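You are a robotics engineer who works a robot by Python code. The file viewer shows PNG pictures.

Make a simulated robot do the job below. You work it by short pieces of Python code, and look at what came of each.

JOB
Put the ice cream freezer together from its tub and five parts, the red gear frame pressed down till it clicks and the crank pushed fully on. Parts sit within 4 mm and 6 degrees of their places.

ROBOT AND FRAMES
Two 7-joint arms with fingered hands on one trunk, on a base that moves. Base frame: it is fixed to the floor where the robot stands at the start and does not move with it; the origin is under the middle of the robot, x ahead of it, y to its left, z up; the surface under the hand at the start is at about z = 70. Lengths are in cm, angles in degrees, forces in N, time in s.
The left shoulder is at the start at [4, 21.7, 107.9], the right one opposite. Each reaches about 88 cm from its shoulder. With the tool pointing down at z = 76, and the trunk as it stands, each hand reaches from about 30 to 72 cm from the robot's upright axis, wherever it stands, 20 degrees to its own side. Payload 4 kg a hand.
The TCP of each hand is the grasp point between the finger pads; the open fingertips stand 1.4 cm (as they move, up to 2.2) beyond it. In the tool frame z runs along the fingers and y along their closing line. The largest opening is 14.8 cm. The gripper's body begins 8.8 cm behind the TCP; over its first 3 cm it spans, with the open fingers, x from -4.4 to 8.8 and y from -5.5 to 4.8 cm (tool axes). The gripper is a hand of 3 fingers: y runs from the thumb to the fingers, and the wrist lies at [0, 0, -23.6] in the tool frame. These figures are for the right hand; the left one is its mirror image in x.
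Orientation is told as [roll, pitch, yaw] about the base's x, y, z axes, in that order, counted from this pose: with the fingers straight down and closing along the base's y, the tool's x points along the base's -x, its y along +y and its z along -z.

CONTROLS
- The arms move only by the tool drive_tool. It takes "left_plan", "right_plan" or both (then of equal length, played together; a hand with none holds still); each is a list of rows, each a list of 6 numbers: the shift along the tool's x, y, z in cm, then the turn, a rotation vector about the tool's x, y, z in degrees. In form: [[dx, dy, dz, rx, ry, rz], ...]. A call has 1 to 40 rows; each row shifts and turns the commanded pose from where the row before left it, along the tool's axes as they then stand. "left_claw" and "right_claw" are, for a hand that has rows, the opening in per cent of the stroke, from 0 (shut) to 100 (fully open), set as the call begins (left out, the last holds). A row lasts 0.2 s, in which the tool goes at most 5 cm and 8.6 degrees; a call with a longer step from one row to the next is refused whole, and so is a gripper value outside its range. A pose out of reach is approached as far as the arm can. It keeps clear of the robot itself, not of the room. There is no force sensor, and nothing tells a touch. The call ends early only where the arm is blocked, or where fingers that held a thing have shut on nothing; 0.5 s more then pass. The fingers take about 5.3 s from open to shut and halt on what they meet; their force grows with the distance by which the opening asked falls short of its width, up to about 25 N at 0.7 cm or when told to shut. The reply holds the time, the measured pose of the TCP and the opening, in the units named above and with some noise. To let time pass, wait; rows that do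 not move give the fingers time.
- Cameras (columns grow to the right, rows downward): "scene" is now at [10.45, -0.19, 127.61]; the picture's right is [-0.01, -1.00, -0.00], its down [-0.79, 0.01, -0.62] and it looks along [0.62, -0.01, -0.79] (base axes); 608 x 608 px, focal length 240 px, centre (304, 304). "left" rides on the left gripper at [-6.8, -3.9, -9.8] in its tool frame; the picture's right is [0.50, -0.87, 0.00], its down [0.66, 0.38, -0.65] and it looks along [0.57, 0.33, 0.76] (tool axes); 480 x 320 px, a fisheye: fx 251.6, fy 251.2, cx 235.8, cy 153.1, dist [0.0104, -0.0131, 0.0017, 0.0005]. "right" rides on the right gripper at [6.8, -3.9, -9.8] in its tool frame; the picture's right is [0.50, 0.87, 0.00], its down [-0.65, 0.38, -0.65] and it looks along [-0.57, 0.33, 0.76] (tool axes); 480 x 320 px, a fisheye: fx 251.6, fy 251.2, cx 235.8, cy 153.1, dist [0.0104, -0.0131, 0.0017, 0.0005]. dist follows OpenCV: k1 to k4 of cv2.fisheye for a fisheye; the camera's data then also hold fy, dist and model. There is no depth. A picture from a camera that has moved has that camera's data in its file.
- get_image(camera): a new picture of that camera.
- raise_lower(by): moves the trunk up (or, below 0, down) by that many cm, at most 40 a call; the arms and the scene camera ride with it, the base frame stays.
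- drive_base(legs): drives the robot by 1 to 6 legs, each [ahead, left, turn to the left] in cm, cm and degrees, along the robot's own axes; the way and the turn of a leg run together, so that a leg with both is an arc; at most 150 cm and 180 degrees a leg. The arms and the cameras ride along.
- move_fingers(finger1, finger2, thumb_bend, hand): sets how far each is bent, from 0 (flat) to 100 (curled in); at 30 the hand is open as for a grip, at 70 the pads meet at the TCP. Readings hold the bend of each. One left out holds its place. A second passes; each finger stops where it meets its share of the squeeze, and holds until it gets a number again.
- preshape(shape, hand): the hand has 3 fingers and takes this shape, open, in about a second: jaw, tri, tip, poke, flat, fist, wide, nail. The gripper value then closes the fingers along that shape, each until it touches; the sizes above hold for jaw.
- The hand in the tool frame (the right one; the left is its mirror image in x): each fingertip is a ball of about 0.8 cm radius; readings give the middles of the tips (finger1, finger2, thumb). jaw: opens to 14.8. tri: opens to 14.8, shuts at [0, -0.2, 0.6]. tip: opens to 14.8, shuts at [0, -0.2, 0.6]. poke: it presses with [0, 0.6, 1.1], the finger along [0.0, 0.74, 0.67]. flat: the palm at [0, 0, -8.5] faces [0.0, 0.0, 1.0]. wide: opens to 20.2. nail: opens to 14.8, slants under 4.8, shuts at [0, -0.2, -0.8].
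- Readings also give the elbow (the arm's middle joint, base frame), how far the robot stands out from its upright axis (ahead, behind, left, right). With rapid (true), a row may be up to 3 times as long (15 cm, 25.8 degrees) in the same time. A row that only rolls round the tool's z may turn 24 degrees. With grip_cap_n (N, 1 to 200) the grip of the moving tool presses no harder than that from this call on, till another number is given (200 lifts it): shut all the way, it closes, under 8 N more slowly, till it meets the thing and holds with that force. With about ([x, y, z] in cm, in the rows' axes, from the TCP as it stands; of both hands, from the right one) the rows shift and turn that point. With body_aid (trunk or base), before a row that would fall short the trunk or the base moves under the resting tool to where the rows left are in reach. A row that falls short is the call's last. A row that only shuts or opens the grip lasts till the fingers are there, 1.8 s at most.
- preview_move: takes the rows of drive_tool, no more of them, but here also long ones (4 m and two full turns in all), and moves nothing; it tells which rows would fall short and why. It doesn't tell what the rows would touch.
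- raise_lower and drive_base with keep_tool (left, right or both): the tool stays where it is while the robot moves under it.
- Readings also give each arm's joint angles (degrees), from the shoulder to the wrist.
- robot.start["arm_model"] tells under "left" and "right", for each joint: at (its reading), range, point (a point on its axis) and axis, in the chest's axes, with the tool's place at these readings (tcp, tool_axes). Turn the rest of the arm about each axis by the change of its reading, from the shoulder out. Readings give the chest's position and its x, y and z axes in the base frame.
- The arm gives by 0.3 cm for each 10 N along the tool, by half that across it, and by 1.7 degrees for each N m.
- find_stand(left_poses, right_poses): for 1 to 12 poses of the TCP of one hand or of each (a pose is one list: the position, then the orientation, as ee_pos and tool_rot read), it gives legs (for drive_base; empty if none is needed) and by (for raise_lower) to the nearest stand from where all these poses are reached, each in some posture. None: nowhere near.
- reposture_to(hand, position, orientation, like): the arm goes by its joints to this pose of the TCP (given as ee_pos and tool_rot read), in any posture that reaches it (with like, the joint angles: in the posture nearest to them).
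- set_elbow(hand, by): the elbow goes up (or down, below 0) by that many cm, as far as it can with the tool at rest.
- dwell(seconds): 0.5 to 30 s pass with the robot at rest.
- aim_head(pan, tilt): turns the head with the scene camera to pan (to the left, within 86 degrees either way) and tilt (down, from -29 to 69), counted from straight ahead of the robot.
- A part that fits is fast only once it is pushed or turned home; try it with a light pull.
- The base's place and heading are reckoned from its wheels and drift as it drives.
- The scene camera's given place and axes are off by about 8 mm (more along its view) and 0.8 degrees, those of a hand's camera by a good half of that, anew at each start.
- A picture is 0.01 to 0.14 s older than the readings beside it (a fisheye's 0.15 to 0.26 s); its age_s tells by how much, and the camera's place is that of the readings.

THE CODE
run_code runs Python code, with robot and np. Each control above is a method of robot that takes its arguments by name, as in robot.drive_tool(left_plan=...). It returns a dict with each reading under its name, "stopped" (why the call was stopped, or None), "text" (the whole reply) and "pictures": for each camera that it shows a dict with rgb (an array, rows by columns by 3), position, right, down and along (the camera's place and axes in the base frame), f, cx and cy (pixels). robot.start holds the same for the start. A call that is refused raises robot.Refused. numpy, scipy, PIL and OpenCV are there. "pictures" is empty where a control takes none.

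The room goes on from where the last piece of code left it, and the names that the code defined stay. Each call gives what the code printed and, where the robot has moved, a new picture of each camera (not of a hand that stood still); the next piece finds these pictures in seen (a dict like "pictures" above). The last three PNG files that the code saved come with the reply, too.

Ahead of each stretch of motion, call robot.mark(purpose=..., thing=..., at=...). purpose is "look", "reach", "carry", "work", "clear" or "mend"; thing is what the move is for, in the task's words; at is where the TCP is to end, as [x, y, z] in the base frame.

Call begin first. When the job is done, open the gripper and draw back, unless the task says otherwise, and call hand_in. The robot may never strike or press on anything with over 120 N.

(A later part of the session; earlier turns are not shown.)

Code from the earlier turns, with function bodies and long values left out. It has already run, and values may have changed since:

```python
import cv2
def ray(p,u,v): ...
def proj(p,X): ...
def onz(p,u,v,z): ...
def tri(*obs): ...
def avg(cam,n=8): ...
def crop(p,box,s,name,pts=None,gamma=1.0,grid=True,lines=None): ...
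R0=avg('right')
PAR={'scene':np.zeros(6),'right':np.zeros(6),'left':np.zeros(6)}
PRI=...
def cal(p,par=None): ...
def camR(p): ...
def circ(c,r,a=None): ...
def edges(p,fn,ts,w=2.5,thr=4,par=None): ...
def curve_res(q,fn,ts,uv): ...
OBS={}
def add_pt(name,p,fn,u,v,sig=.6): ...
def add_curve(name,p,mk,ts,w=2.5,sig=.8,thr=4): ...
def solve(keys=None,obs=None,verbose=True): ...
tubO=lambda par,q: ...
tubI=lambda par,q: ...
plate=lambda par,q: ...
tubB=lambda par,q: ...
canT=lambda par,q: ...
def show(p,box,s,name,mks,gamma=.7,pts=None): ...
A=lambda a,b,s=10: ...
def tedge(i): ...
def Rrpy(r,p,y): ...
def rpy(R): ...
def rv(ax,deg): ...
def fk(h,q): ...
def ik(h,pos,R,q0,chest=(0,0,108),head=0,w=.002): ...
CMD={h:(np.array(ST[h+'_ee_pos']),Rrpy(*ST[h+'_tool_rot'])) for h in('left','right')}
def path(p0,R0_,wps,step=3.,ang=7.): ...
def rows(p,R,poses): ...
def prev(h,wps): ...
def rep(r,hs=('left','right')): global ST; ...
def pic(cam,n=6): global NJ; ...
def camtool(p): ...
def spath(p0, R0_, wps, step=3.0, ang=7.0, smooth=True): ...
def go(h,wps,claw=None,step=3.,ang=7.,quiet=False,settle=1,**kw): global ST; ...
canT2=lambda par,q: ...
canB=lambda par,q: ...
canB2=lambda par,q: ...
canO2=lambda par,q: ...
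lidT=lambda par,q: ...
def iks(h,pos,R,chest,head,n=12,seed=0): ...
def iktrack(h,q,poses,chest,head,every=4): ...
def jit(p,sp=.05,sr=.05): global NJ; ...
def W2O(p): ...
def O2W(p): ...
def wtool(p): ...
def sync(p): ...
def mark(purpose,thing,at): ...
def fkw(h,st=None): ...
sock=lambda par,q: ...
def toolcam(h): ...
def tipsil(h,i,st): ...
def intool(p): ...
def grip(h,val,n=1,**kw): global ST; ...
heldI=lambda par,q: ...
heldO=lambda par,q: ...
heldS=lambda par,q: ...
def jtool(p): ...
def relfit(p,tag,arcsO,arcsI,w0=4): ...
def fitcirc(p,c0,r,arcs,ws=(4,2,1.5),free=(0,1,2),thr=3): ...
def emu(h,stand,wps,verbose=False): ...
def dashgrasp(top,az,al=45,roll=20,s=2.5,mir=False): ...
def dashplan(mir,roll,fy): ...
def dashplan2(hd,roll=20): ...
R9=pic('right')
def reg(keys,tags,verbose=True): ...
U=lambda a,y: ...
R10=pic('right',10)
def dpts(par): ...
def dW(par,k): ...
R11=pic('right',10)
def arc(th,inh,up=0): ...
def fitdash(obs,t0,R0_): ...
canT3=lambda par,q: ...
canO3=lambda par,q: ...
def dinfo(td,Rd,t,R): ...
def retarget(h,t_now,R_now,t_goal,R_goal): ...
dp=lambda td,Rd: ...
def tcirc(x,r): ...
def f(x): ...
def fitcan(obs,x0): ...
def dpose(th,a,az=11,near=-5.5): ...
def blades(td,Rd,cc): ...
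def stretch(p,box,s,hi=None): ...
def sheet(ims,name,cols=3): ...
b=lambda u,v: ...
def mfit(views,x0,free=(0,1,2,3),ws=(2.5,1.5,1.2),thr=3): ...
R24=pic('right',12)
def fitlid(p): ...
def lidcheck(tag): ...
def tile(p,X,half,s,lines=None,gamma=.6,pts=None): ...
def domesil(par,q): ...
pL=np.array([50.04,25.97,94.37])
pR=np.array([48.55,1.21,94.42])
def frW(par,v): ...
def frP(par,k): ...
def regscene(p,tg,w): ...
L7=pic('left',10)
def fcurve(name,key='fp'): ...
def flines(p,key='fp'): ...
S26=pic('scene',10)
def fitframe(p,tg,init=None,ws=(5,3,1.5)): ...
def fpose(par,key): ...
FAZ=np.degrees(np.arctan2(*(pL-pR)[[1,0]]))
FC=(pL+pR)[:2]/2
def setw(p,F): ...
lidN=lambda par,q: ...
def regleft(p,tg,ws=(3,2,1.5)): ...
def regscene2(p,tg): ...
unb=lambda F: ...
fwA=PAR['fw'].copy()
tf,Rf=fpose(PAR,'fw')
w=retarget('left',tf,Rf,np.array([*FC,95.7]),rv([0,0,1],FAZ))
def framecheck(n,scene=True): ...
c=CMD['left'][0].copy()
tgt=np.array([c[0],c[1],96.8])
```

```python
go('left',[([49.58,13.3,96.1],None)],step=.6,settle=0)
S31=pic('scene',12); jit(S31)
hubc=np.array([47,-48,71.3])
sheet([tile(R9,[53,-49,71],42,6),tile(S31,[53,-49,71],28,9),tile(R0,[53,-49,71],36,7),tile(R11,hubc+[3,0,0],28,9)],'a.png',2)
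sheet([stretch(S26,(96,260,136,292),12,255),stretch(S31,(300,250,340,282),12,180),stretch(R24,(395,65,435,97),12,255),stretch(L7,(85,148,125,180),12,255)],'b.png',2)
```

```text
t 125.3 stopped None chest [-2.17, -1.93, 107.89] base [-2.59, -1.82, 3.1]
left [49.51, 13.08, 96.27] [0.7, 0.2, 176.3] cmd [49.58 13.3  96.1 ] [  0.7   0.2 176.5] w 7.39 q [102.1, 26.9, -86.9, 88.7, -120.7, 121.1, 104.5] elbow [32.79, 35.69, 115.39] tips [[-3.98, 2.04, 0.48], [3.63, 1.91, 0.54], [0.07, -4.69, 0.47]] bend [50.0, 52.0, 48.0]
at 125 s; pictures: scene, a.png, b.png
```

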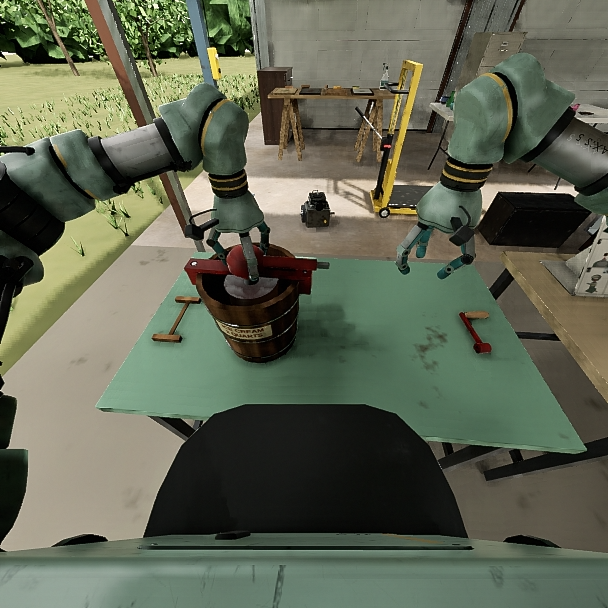

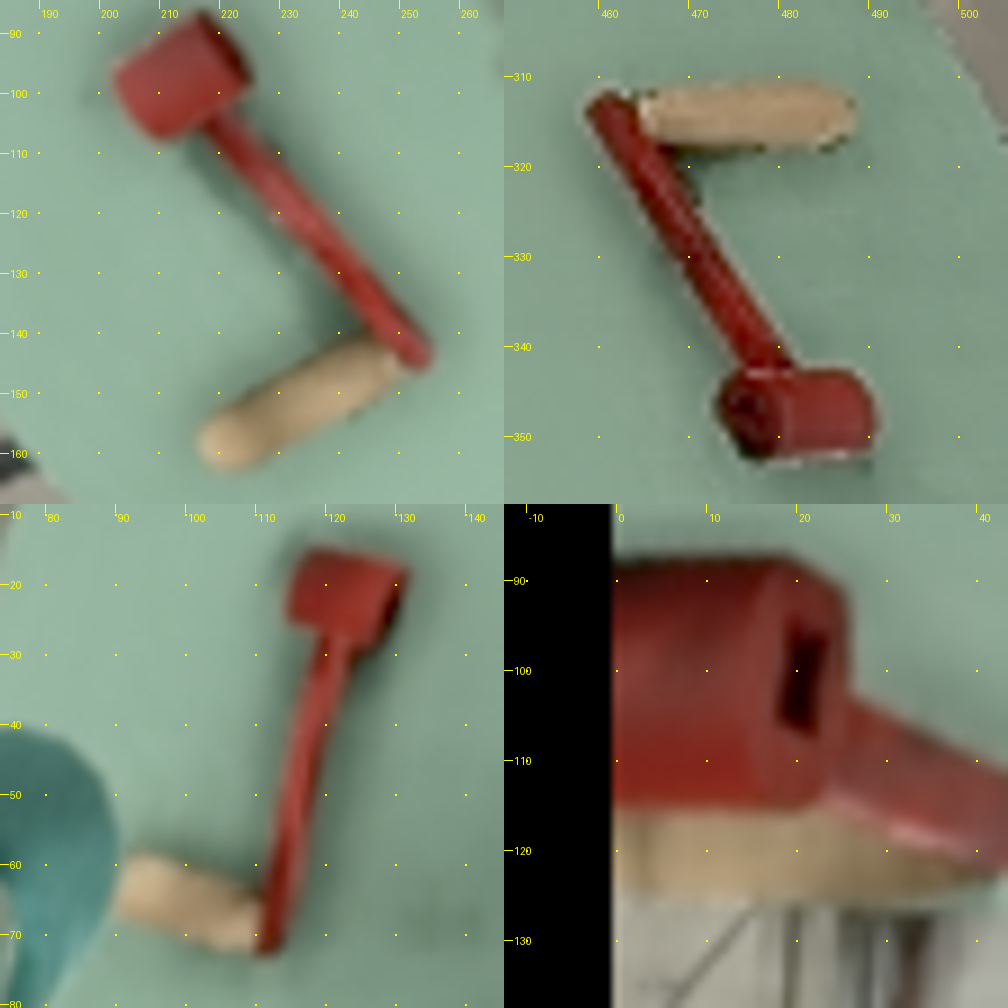

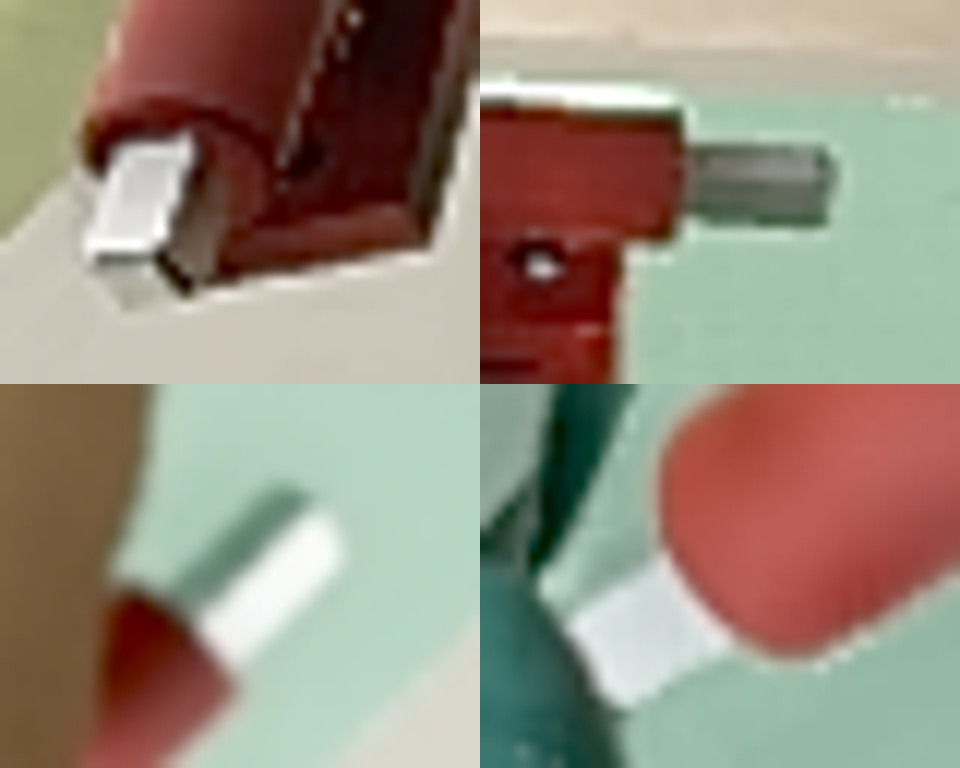

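```python
hb,e=tri((cal(R9),214,97.3),(cal(S31),482,347.3),(cal(R0),123,22),(cal(R10),41,54)); print(hb,e)
ae,e=tri((cal(R9),251,141.5),(cal(S31),461.5,314),(cal(R0),112,68.5),(cal(R10),66,81.5)); print(ae,e)
CAZ=np.degrees(np.arctan2(*(ae-hb)[[1,0]])); print(CAZ,np.linalg.norm(ae-hb))
gc=hb+rv([0,0,1],CAZ)@[1.75,0,.6]; Rc_=Rrpy(0,0,30+CAZ)
prev('right',[(gc+[0,0,5],Rc_),(gc,Rc_),([49,-14,97],Rrpy(0,0,26.7)),([50.2,-3,97],None)])
```

```text
[ 46.95 -47.78  71.02] [0.14, 0.07, 0.11, 0.04]
[ 58.45 -46.74  70.92] [0.18, 0.34, 0.2, 0.04]
5.167474646191934 11.547363335411248
every row is in reach
right fingertips at the last pose, as now bent (base frame): [[46.5, -3.0, 96.4], [52.4, 0.0, 96.5], [51.9, -6.5, 96.4]]
at 125 s; pictures: scene
```

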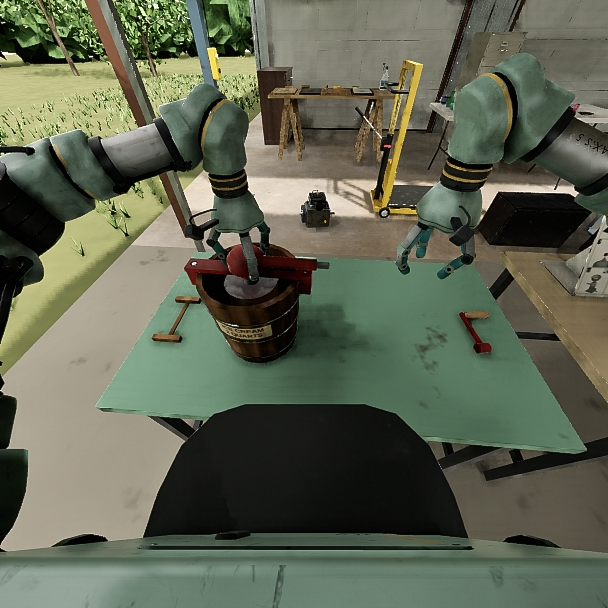

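```python
mark('reach','crank',gc)
go('right',[(gc+[0,0,4.6],Rc_)],claw=52,step=3.5)
R33=pic('right',12); jit(R33,.15,.12); print(jtool(R33)[0],rpy(jtool(R33)[1]))
crop(cal(R33),(40,10,320,170),4,'a.png',gamma=.6,pts=[hb,ae])
```

```text
t 128.7 stopped None chest [-2.2, -1.97, 107.88] base [-2.59, -1.83, 3.1]
right [48.61, -47.82, 75.93] [0.0, 0.1, 34.9] cmd [ 48.69 -47.62  76.22] [-0.   0.  35.2] w 7.61 q [78.4, 66.3, -88.6, 83.3, -122.9, 96.1, 46.5] elbow [21.59, -54.28, 104.56] tips [[3.96, 2.31, 0.57], [-4.01, 2.31, 0.52], [0.0, -4.6, 0.66]] bend [50.0, 49.0, 49.0]
[ 48.79048631 -47.82003743  75.82570677] [-0.0997303   0.06341007 35.22039741]
at 129 s; pictures: scene, right, a.png
```

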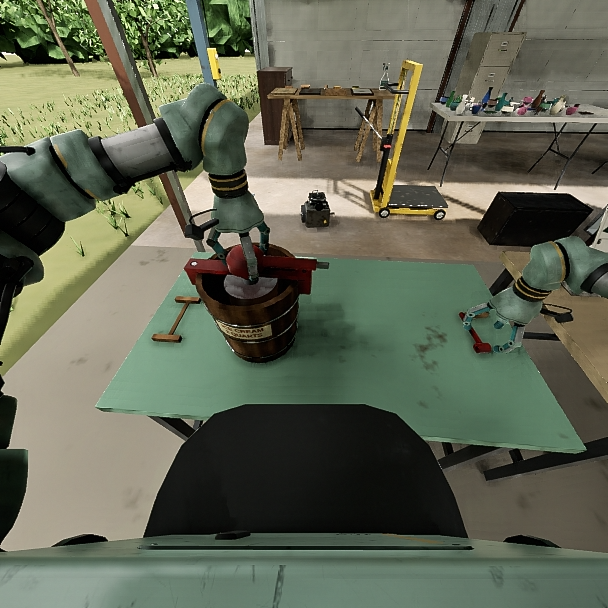

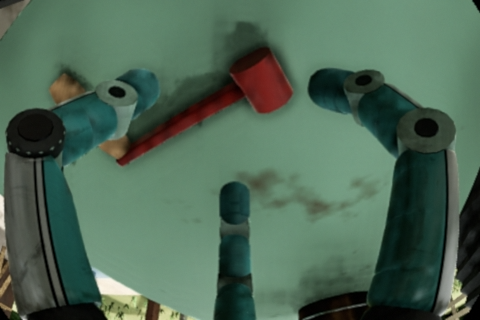

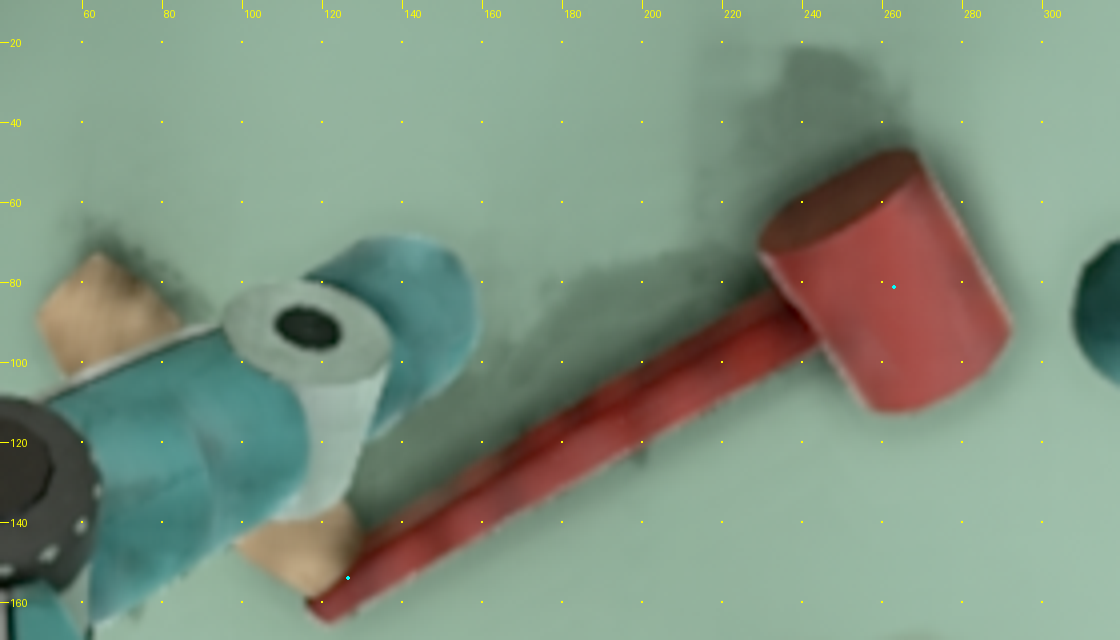

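```python
PAR['cp']=np.array([*hb,0,0,CAZ]); PAR['cg']=np.array([1.42,1.65,.35,.7]); PRI['cg']=(PAR['cg'].copy(),np.ones(4)*.3); PRI['cp']=(PAR['cp'].copy(),np.array([1,1,1,2,2,3.]))
def ccurve(name,key='cp'):
    def mk(par,q):
        t,R=cpose(par,key); hr,hl,at,ah=par['cg']; W=lambda X:X@R.T+t; c=R.T@(q['position']-t)
        if name in('back','face'): y=-hl if name=='back' else hl; return lambda a:W(np.stack([hr*np.cos(np.radians(a)),y+0*a,hr*np.sin(np.radians(a))],1))
        if name in('sP','sM'):
            a=np.arctan2(c[2],c[0])+(-1 if name=='sP' else 1)*np.arccos(hr/np.hypot(c[0],c[2])); return lambda s:W(np.stack([hr*np.cos(a)+0*s,s,hr*np.sin(a)+0*s],1))
        y,z=dict(aTL=(at,ah),aTR=(-at,ah),aBR=(-at,-ah),aBL=(at,-ah))[name]; return lambda s:W(np.stack([s,y+0*s,z+0*s],1))
    return mk
RBC=Rrpy(0,0,30).T
def cpose(par,key):
    x=par[key]; R=cv2.Rodrigues(np.radians([0,0,x[5]]))[0]@cv2.Rodrigues(np.radians([x[3],x[4],0.]))[0]
    return x[:3],(RBC@R if key=='cin' else R)
def clines(p,key):
    q=cal(p); hl=PAR['cg'][1]; return [ccurve(k,key)(PAR,q)(v) for k,v in dict(back=A(0,360),face=A(0,360),sP=A(-hl,hl,hl/2),sM=A(-hl,hl,hl/2),aTL=A(1.5,12,.5),aBR=A(1.5,12,.5),aTR=A(1.5,12,.5)).items()]
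jit(R11,.15,.12)
CV=[(R33,'R33',dict(back=A(0,340,20),face=A(30,160,15),sP=np.r_[A(-1.5,-.9,.3),A(.7,1.4,.35)],sM=A(-1.4,1.4,.4),aTL=A(2,11,1),aBR=A(2.5,10,1),aTR=A(3,10,1))),
(R10,'R10',dict(back=A(110,230,20),face=A(100,320,25),sP=A(-1.3,0,.4),sM=A(-1.3,1.3,.5),aTR=A(3,8,1.5),aBL=A(4,11,1.5))),
(R9,'R9',dict(back=A(60,200,25),sM=A(-1.2,1.2,.6),aTR=A(3,10,1.5),aBL=A(3,10,1.5))),
(S31,'S31',dict(back=A(50,190,25),sM=A(-1.2,1.2,.6),aTR=A(3,10,1.5),aBL=A(3,10,1.5)))]
for it,w in enumerate((3,2,1.5)):
    for p,tg,o in CV:
        for k,ts in o.items(): add_curve('C%s_%s'%(k,tg),p,ccurve(k),ts,w if p is R33 and k!='aTR' else 1.4)
    solve(['cp','cg',R33['jit'],R10['jit'],R9['jit']],[n for n in OBS if n[0]=='C'],it==2)
print(PAR[R33['jit']].round(2))
crop(cal(R33),(100,30,310,170),5,'a.png',gamma=.6,lines=clines(R33,'cp')); crop(cal(R10),(10,30,90,100),10,'b.png',gamma=.6,lines=clines(R10,'cp'))
```

```text
cp [ 46.99 -47.77  71.03   0.41   1.47   4.94] +- [0.1  0.08 0.11 0.68 0.41 0.23]
cg [1.31 1.68 0.35 0.62] +- [0.02 0.02 0.02 0.04]
{'CsP_R33': 0.69, 'CsM_R33': 0.67, 'CaTR_R10': 0.76, 'Cback_S31': 1.05, 'Cback_R9': 0.71}
[-0.01 -0.   -0.14 -0.02 -0.01 -0.  ]
at 129 s; pictures: a.png, b.png
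```

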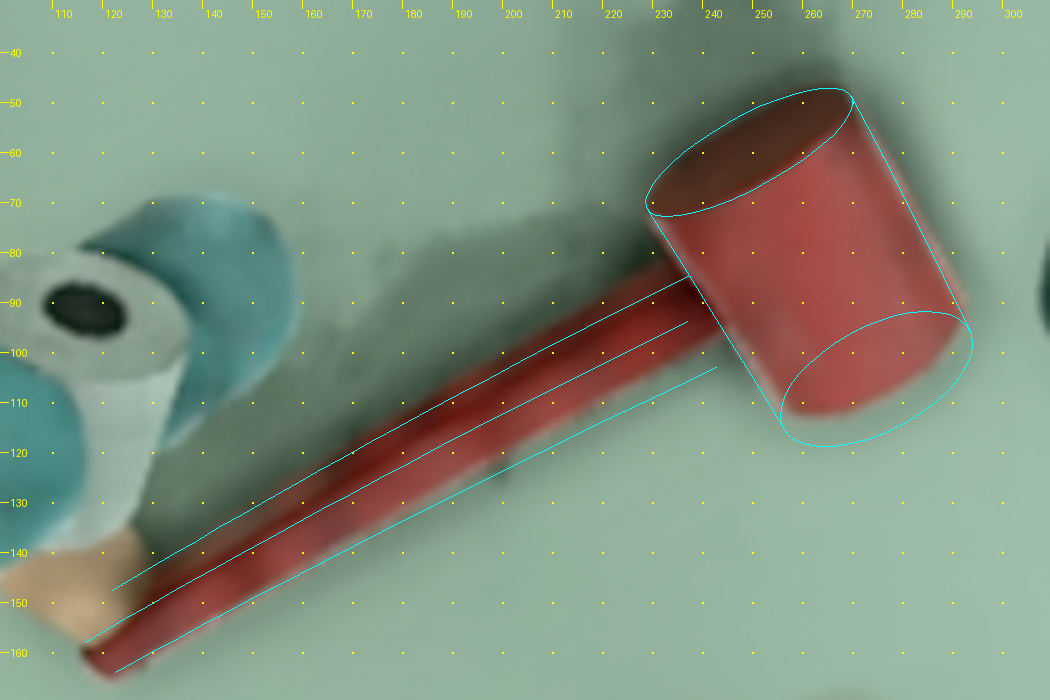

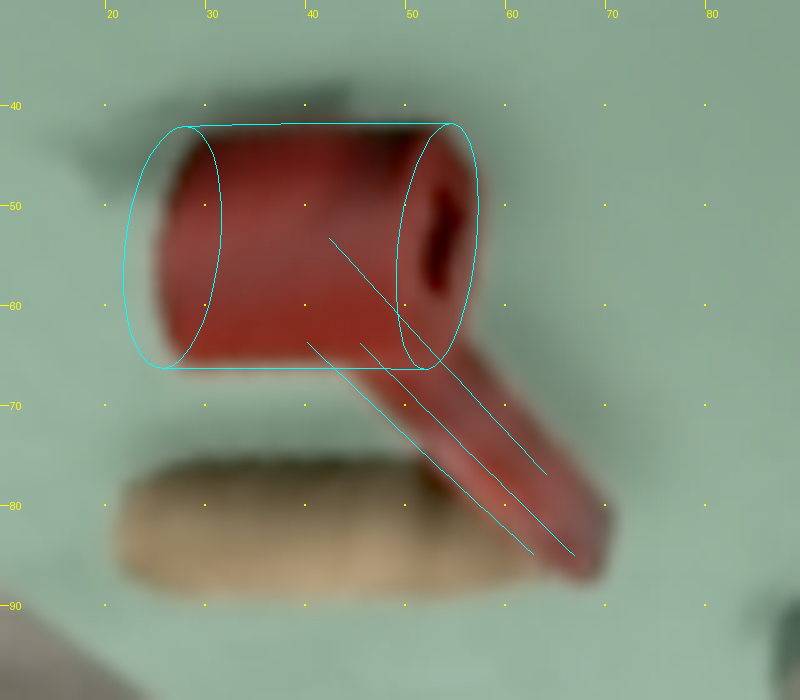

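```python
PAR['cg']=np.array([1.3,1.47,.35,.7]); PAR['cp'][:]=[46.99,-47.72,71.03,0,1,5.4]; PRI['cg']=(PAR['cg'].copy(),np.ones(4)*.3)
PAR[R33['jit']][:]=[0,.24,-.14,0,0,0]; PAR[R10['jit']][:]=[0,-.15,0,0,0,0]; PAR[R9['jit']][:]=0
for it,w in enumerate((3,2,1.5)):
    for p,tg,o in CV:
        for k,ts in o.items(): add_curve('C%s_%s'%(k,tg),p,ccurve(k),ts,w if p is R33 and k!='aTR' else 1.6)
    solve(['cp','cg',R33['jit'],R10['jit'],R9['jit']],[n for n in OBS if n[0]=='C'],it==2)
print(PAR[R33['jit']].round(2))
crop(cal(R33),(100,30,310,170),5,'a.png',gamma=.6,lines=clines(R33,'cp')); crop(cal(R10),(10,30,90,100),10,'b.png',gamma=.6,lines=clines(R10,'cp'))
tc,Rc=cpose(PAR,'cp')
for p,uvs in((R10,[(53.7,48),(55.7,50),(54,59),(51.7,58)]),(R11,[(19.5,94),(23.3,96),(22,107.5),(18,105.5),(16.5,100),(25,101)])):
    for uv in uvs:
        o,d=ray(cal(p),*uv); o=Rc.T@(o-tc); d=Rc.T@d; print(uv,(o+d*(PAR['cg'][1]-o[1])/d[1]).round(2))
```

```text
cp [ 47.06 -47.78  70.92  -0.05  -0.09   5.5 ] +- [0.09 0.08 0.1  0.66 0.37 0.2 ]
cg [1.31 1.48 0.33 0.66] +- [0.02 0.02 0.02 0.04]
{'CsP_R33': 0.87, 'CaBL_R10': 0.7}
[ 0.03  0.12 -0.06  0.01 -0.01 -0.  ]
(53.7, 48) [-0.28  1.48 -0.57]
(55.7, 50) [ 0.48  1.48 -0.65]
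(54, 59) [0.57 1.48 0.37]
(51.7, 58) [-0.21  1.48  0.54]
(19.5, 94) [-0.59  1.48 -0.44]
(23.3, 96) [ 0.33  1.48 -0.46]
(22, 107.5) [0.38 1.48 0.57]
(18, 105.5) [-0.57  1.48  0.56]
(16.5, 100) [-1.05  1.48  0.17]
(25, 101) [ 0.89  1.48 -0.12]
at 129 s; pictures: a.png, b.png
```

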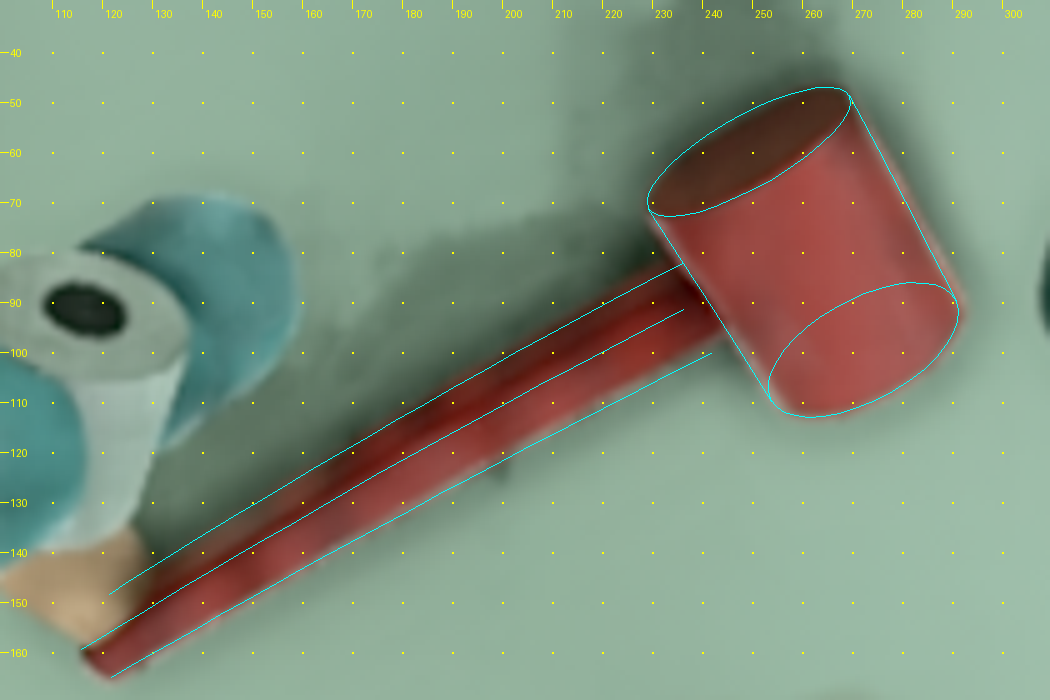

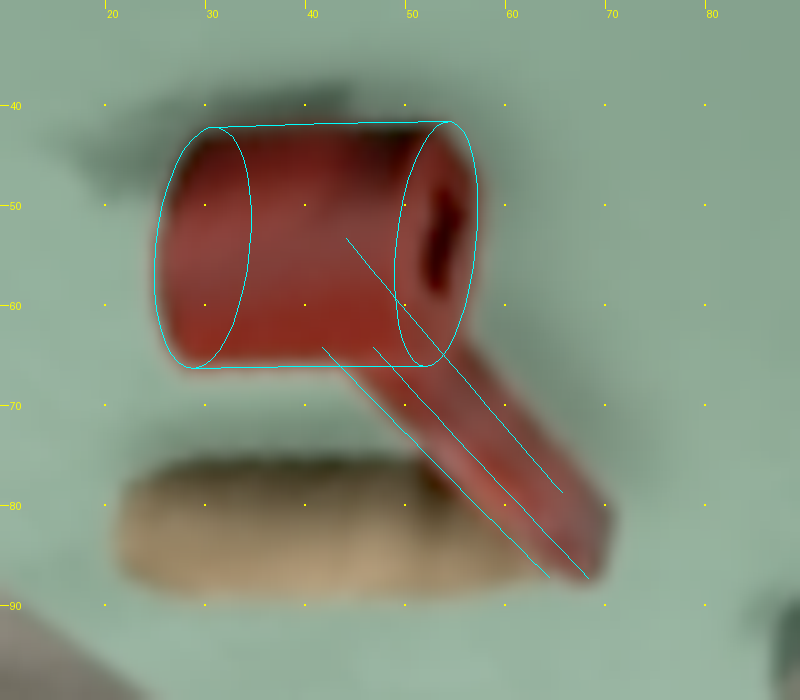

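```python
t,R=jtool(R33); w=retarget('right',t,R,tc+Rc@[1.5,0,.55],Rrpy(0,0,30+PAR['cp'][5]))
go('right',[w],step=1.6,settle=0)
grip('right',0,2,grip_cap_n=20)
R34=pic('right',12); jit(R34,.15,.12); PAR[R34['jit']][:]=PAR[R33['jit']]
crop(cal(R34),(40,40,360,240),3,'a.png',gamma=.6,lines=clines(R34,'cp'))
```

```text
t 130.2 stopped None chest [-2.2, -1.97, 107.88] base [-2.59, -1.83, 3.1]
right [48.42, -47.81, 71.75] [0.2, 0.0, 35.5] cmd [ 48.42 -47.56  71.92] [ 0.1 -0.  35.5] w 7.61 q [72.7, 65.1, -87.9, 81.1, -121.4, 89.8, 47.6] elbow [21.94, -54.21, 102.86] tips [[3.96, 2.31, 0.57], [-4.01, 2.31, 0.52], [0.0, -4.6, 0.66]] bend [50.0, 49.0, 49.0]
t 133.8 stopped None chest [-2.2, -1.98, 107.88] base [-2.59, -1.83, 3.1]
right [48.38, -47.81, 71.77] [0.2, 0.0, 35.5] cmd [ 48.42 -47.56  71.92] [ 0.1 -0.  35.5] w 1.94 q [72.7, 65.2, -87.9, 81.2, -121.4, 89.8, 47.7] elbow [21.94, -54.21, 102.86] tips [[2.41, 1.47, 0.52], [-0.86, 0.47, 0.45], [0.04, -1.17, 0.52]] bend [59.0, 69.0, 67.0]
at 134 s; pictures: scene, right, a.png
```

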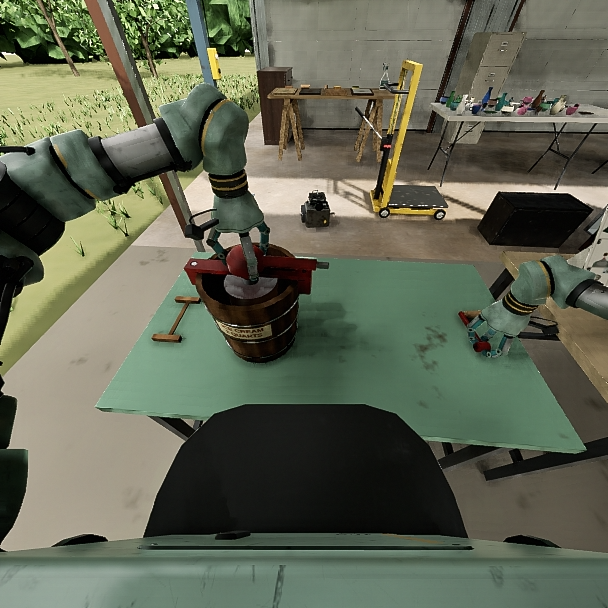

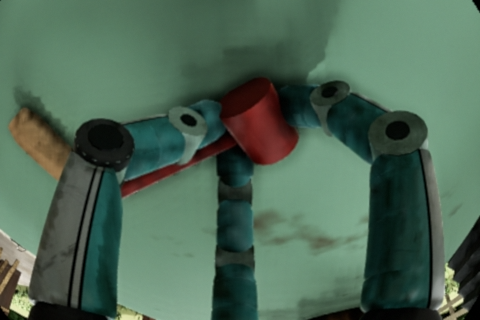

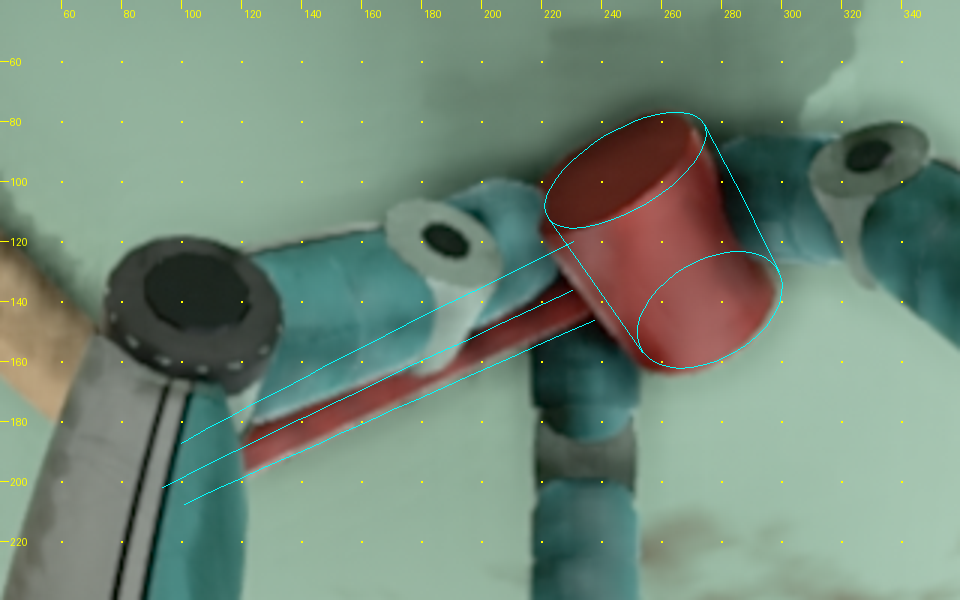

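```python
def fitcrank(p,tg,ws=(4,2.5,1.5),arm=True):
    pt=intool(p); o=dict(back=A(0,345,15),face=A(20,160,14),sM=A(.9,1.4,.25),sP=np.r_[A(-1.4,-.9,.25),A(1.1,1.4,.3)],aTL=A(2.9,7.4,.45))
    if not arm: o.pop('aTL')
    for w in ws:
        for k,ts in o.items(): add_curve('K%s_%s'%(k,tg),pt,ccurve(k,'cin'),ts,w)
        solve(['cin'],[n for n in OBS if n[0]=='K' and n.endswith('_'+tg)],w==ws[-1])
    return pt,cpose(PAR,'cin')
t,R=jtool(R34); PAR['cin']=np.r_[R.T@(tc-t),0,0,0]; print(PAR['cin'])
R34t,C34=fitcrank(R34,'R34'); cin34=PAR['cin'].copy()
PAR['fw']=np.array([49.32,13.57,94.5,0,0,86.7]); tf,Rf=fpose(PAR,'fw'); Rcg=rv([0,0,1],-3.3)
hubat=lambda gap:tf+Rf@[-17.35-1.48-gap,0,1.9]
w=retarget('right',t+R@C34[0],Rc,hubat(1.5),Rcg); print(w[0],rpy(w[1]))
mark('carry','crank',w[0]+Rf[:,0]*4)
c=CMD['right'][0]
go('right',[(c+[0,.5,4],None,2),(w[0]-Rf[:,0]*7,w[1]),(w[0],w[1],2)],step=3.5)
R35=pic('right',12); jit(R35,.15,.12); S32=pic('scene',12); jit(S32); L14=pic('left',10); jit(L14,.15,.12)
R35t,C35=fitcrank(R35,'R35')
def shaftlines(s=.5):
    tf,Rf=fpose(PAR,'fw'); z=PAR['fg'][4]
    return [np.array([[-14.87,y,z+zz],[-17.1,y,z+zz]])@Rf.T+tf for y,zz in((s,s),(-s,s),(s,-s))]+[np.array([[-17.35,.35*y,z+.35*zz] for y,zz in((1,1),(1,-1),(-1,-1),(-1,1),(1,1))])@Rf.T+tf]
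crop(cal(R35),(110,60,400,320),4,'a.png',gamma=.6,lines=flines(R35,'fw')+shaftlines())
crop(cal(R35t),(110,60,320,220),4,'b.png',gamma=.6,lines=clines(R35t,'cin'))
crop(cal(S32),(280,210,400,300),8,'c.png',gamma=.6,lines=flines(S32,'fw')+shaftlines())
```

```text
[1.16008969 0.83160713 0.81673931 0.         0.         0.        ]
cin [1.12 0.61 0.57 0.08 2.84 0.62] +- [0.02 0.02 0.04 0.46 0.69 0.42]
{'KsM_R34': 0.9, 'KaTL_R34': 0.68}
[49.39867806 -6.53702113 97.15810939] [ 0.18329378  0.00235093 26.64805787]
t 139.2 stopped None chest [-2.17, -1.91, 107.88] base [-2.59, -1.83, 3.1]
right [49.43, -6.62, 97.24] [0.2, 0.0, 26.6] cmd [49.4  -6.54 97.16] [ 0.2  0.  26.6] w 2.01 q [100.9, 20.8, -82.8, 87.7, -124.7, 126.1, 90.6] elbow [37.95, -31.5, 114.9] tips [[2.44, 1.35, 0.46], [-0.93, 0.37, 0.52], [0.04, -1.17, 0.52]] bend [60.0, 70.0, 67.0]
cin [1.1  0.5  0.44 2.3  4.74 0.32] +- [0.02 0.02 0.04 0.44 0.77 0.47]
{'KsM_R35': 0.95}
at 139 s; pictures: scene, right, a.png, b.png, c.png
```

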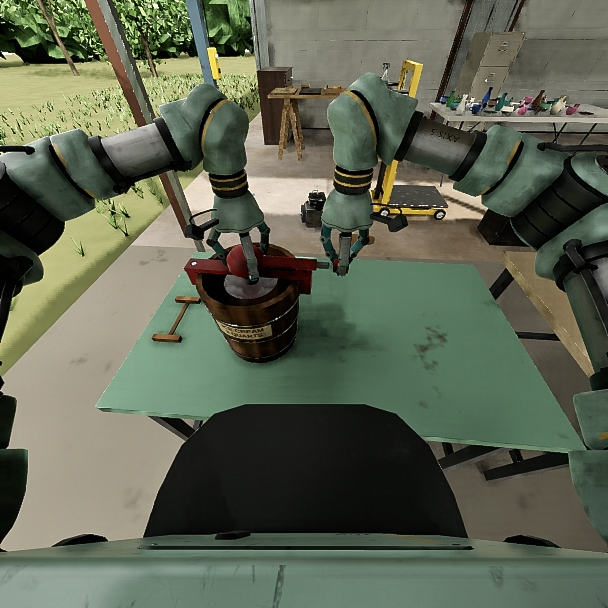

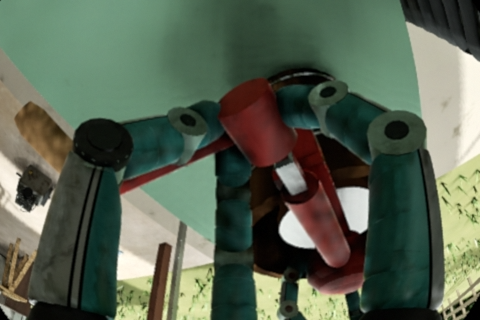

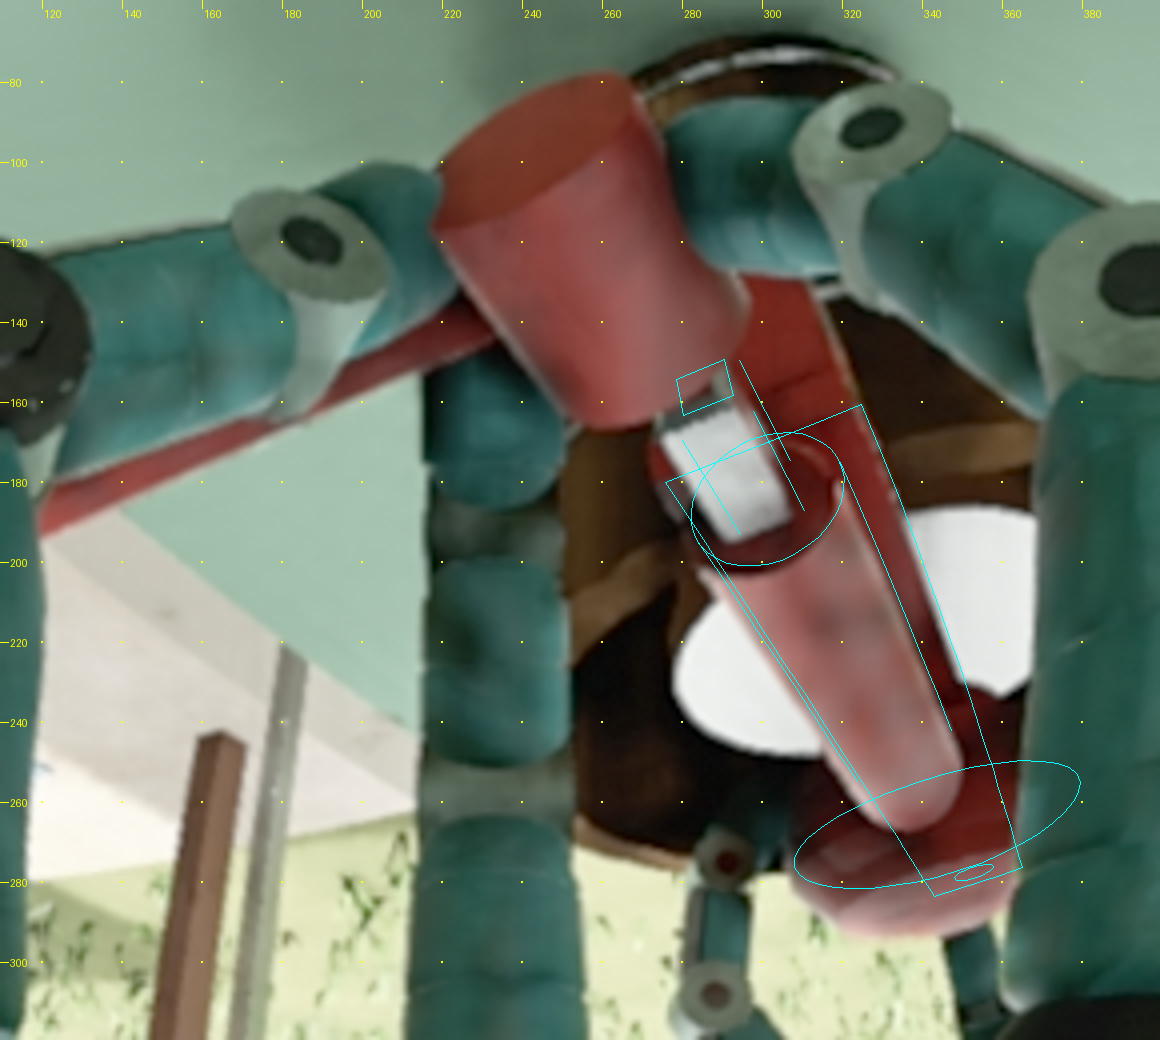

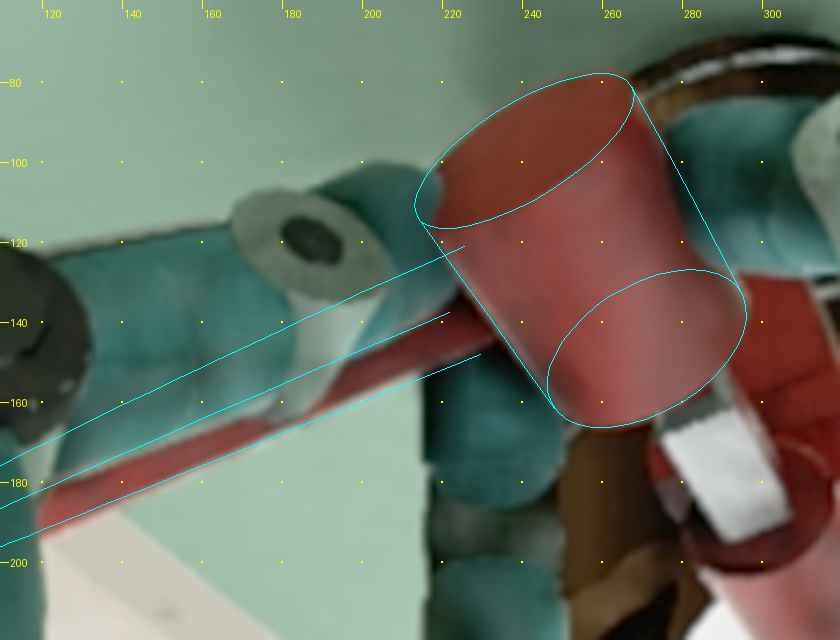

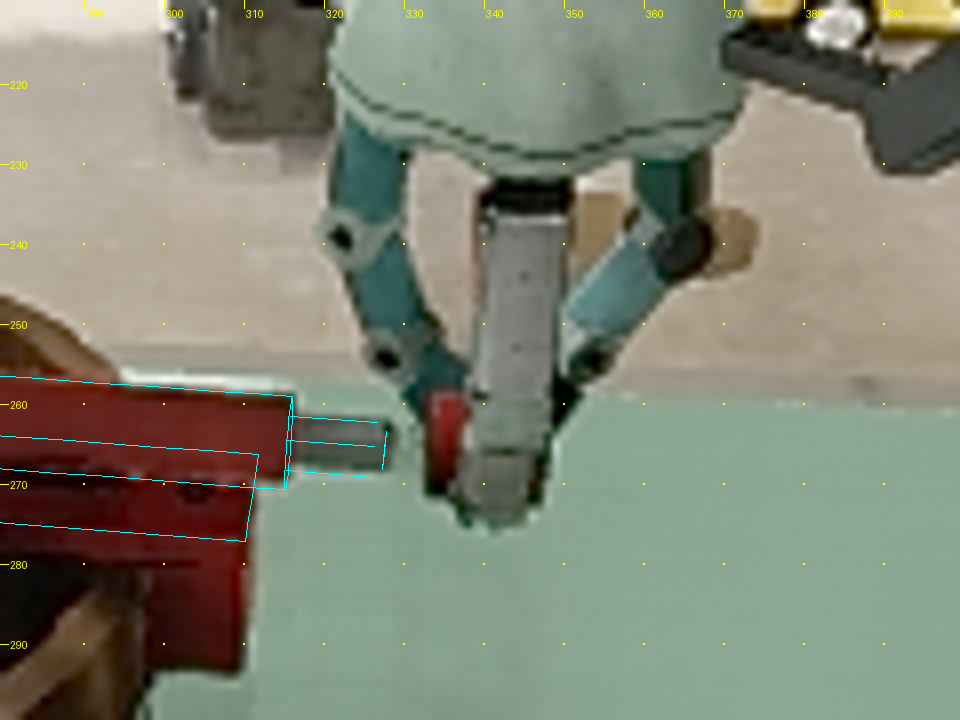

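```python
_fcurve=fcurve; PAR['sq']=np.array([.5,17.35]); PRI['sq']=(PAR['sq'].copy(),np.array([.1,.3]))
def fcurve(name,key='fp'):
    if not name.startswith('q'): return _fcurve(name,key)
    def mk(par,q):
        t,R=fpose(par,key); s,e=par['sq']; tz=par['fg'][4]; W=lambda X:X@R.T+t
        if name=='qE': return lambda a:W(np.stack([-e+0*a,a,tz+s+0*a],1))
        if name=='qB': return lambda a:W(np.stack([-par['fg'][6]+0*a,a,tz+s+0*a],1))
        y,z=dict(qTL=(s,s),qTR=(-s,s),qBL=(s,-s))[name]; return lambda a:W(np.stack([a,y+0*a,tz+z+0*a],1))
    return mk
_ccurve=ccurve; PAR['hg']=np.array([11.6,1.15]); PRI['hg']=(PAR['hg'].copy(),np.array([.5,.3]))
def ccurve(name,key='cp'):
    if name not in('hP','hM'): return _ccurve(name,key)
    def mk(par,q):
        t,R=cpose(par,key); L,hr=par['hg']; c=R.T@(q['position']-t)-[L,0,0]
        a=np.arctan2(c[2],c[0])+(-1 if name=='hP' else 1)*np.arccos(hr/np.hypot(c[0],c[2])); return lambda s:np.stack([L+hr*np.cos(a)+0*s,s,hr*np.sin(a)+0*s],1)@R.T+t
    return mk
for w in(2,1.5):
    for p,tg in((S31,'S31'),(R9,'R9'),(R10,'R10')):
        for k in('hP','hM'): add_curve('C%s_%s'%(k,tg),p,ccurve(k),A(-6.5,-2.5,.8),w)
    solve(['hg'],[n for n in OBS if n[:2]=='Ch'])
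PAR[R35['jit']][:3]=[-.16,0,0]
t,R=jtool(R35); PAR['cw']=np.r_[t+R@C35[0],2,3,-3]
fg0=PAR['fg'].copy(); PRI['fg']=(fg0,np.array([.04,.04,.03,.2,.1,.025,.09,1,.02])); PRI['cg']=(PAR['cg'].copy(),np.array([.025,.025,.02,.04])); PRI['fw']=(PAR['fw'].copy(),np.array([.05,.05,.08,.15,.3,.2]))
regscene2(S32,'S32')
FR=dict(tL=A(-14,-6,1),tR=A(-14,-6,1),tE=np.r_[A(40,150,15),A(-50,0,15)],qTL=A(-16.9,-15.2,.3),qTR=A(-16.9,-15.2,.3),qE=A(-.3,.3,.2),qB=A(-.3,.3,.2),eL=A(-13,-6,1))
FS=dict(hole=A(0,315,45),eR=A(7.5,13,1),eF=A(-1.4,1.4,.7),tR=A(-14.4,-9,.7),tE=A(60,170,25),qTR=A(-17,-15.3,.3),qBL=A(-17,-15.3,.3))
CR=dict(back=np.r_[A(50,300,15)],face=A(20,160,14),sM=A(1.1,1.4,.15),sP=np.r_[A(-1.2,-.8,.2),A(.9,1.3,.2)],aTL=A(2.9,7.4,.45),hP=A(-6.5,-4,.6),hM=A(-6.3,-5.2,.5))
CS=dict(face=A(80,200,20),sP=A(.8,1.3,.12),sM=A(1.0,1.3,.1),hP=np.r_[A(-3,-2.2,.3),A(-6.7,-6.3,.2)],hM=A(-6.7,-6.3,.2))
for it,w in enumerate((3,2,1.5)):
    for p,tg,fo,co in((R35,'R35',FR,CR),(S32,'S32',FS,CS)):
        for k,ts in fo.items(): add_curve('J%s_%s'%(k,tg),p,fcurve(k,'fw'),ts,w if p is R35 else 1.5)
        for k,ts in co.items(): add_curve('Jc%s_%s'%(k,tg),p,ccurve(k,'cw'),ts,w if p is R35 else min(w,2))
    solve(['fw','cw','fg','cg','sq',R35['jit'],S32['jit']],[n for n in OBS if n[0]=='J'],it==2)
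print(PAR[R35['jit']].round(2))
def crel():
    tf,Rf=fpose(PAR,'fw'); tc,Rc=cpose(PAR,'cw'); print('face in frame',(Rf.T@(tc+Rc[:,1]*PAR['cg'][1]-tf)-[0,0,PAR['fg'][4]]).round(2),'axis',(Rf.T@Rc[:,1]).round(3),'arm',(Rf.T@Rc[:,0]).round(3))
crel()
def hl_(p): return [ccurve(k,'cw')(PAR,cal(p))(A(-7,-1,1)) for k in('hP','hM')]
crop(cal(R35),(0,60,380,280),3,'a.png',gamma=.6,lines=flines(R35,'fw')+shaftlines(PAR['sq'][0])+clines(R35,'cw')+hl_(R35))
crop(cal(S32),(290,225,380,285),12,'c.png',gamma=.6,lines=flines(S32,'fw')+shaftlines(PAR['sq'][0])+clines(S32,'cw')+hl_(S32))
regleft(L14,'L14'); crop(cal(L14),(0,140,200,320),5,'b.png',gamma=.6,lines=clines(L14,'cw')+hl_(L14))
```

```text
hg [11.59  1.06] +- [0.06 0.03]
{'ChM_R9': 1.11}
hg [11.58  1.06] +- [0.05 0.03]
{'ChM_R9': 1.03}
jit [ 0.   -0.   -0.01 -0.01  0.    0.  ]
fw [49.32 13.55 94.52 -0.08  0.07 86.92] +- [0.05 0.04 0.06 0.13 0.29 0.13]
cw [48.44 -6.38 96.43  1.93  3.03 -3.45] +- [0.06 0.07 0.09 0.48 0.42 0.37]
fg [13.95  1.79  3.9   2.34  1.95  1.21 14.91 17.4   0.75] +- [0.04 0.03 0.03 0.2  0.07 0.01 0.06 1.   0.02]
cg [1.33 1.51 0.32 0.61] +- [0.01 0.02 0.02 0.04]
sq [ 0.51 17.38] +- [0.01 0.07]
{'JtR_R35': 0.72, 'JqB_R35': 0.79, 'JcsM_R35': 1.22, 'Jhole_S32': 0.87}
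[-0.05  0.2  -0.2   0.01 -0.   -0.06]
face in frame [-18.46  -0.2   -0.01] axis [ 0.999 -0.007  0.035] arm [-0.006 -0.999 -0.052]
jit [-0.07 -0.01 -0.12  0.01  0.02 -0.  ]
at 139 s; pictures: a.png, c.png, b.png
```

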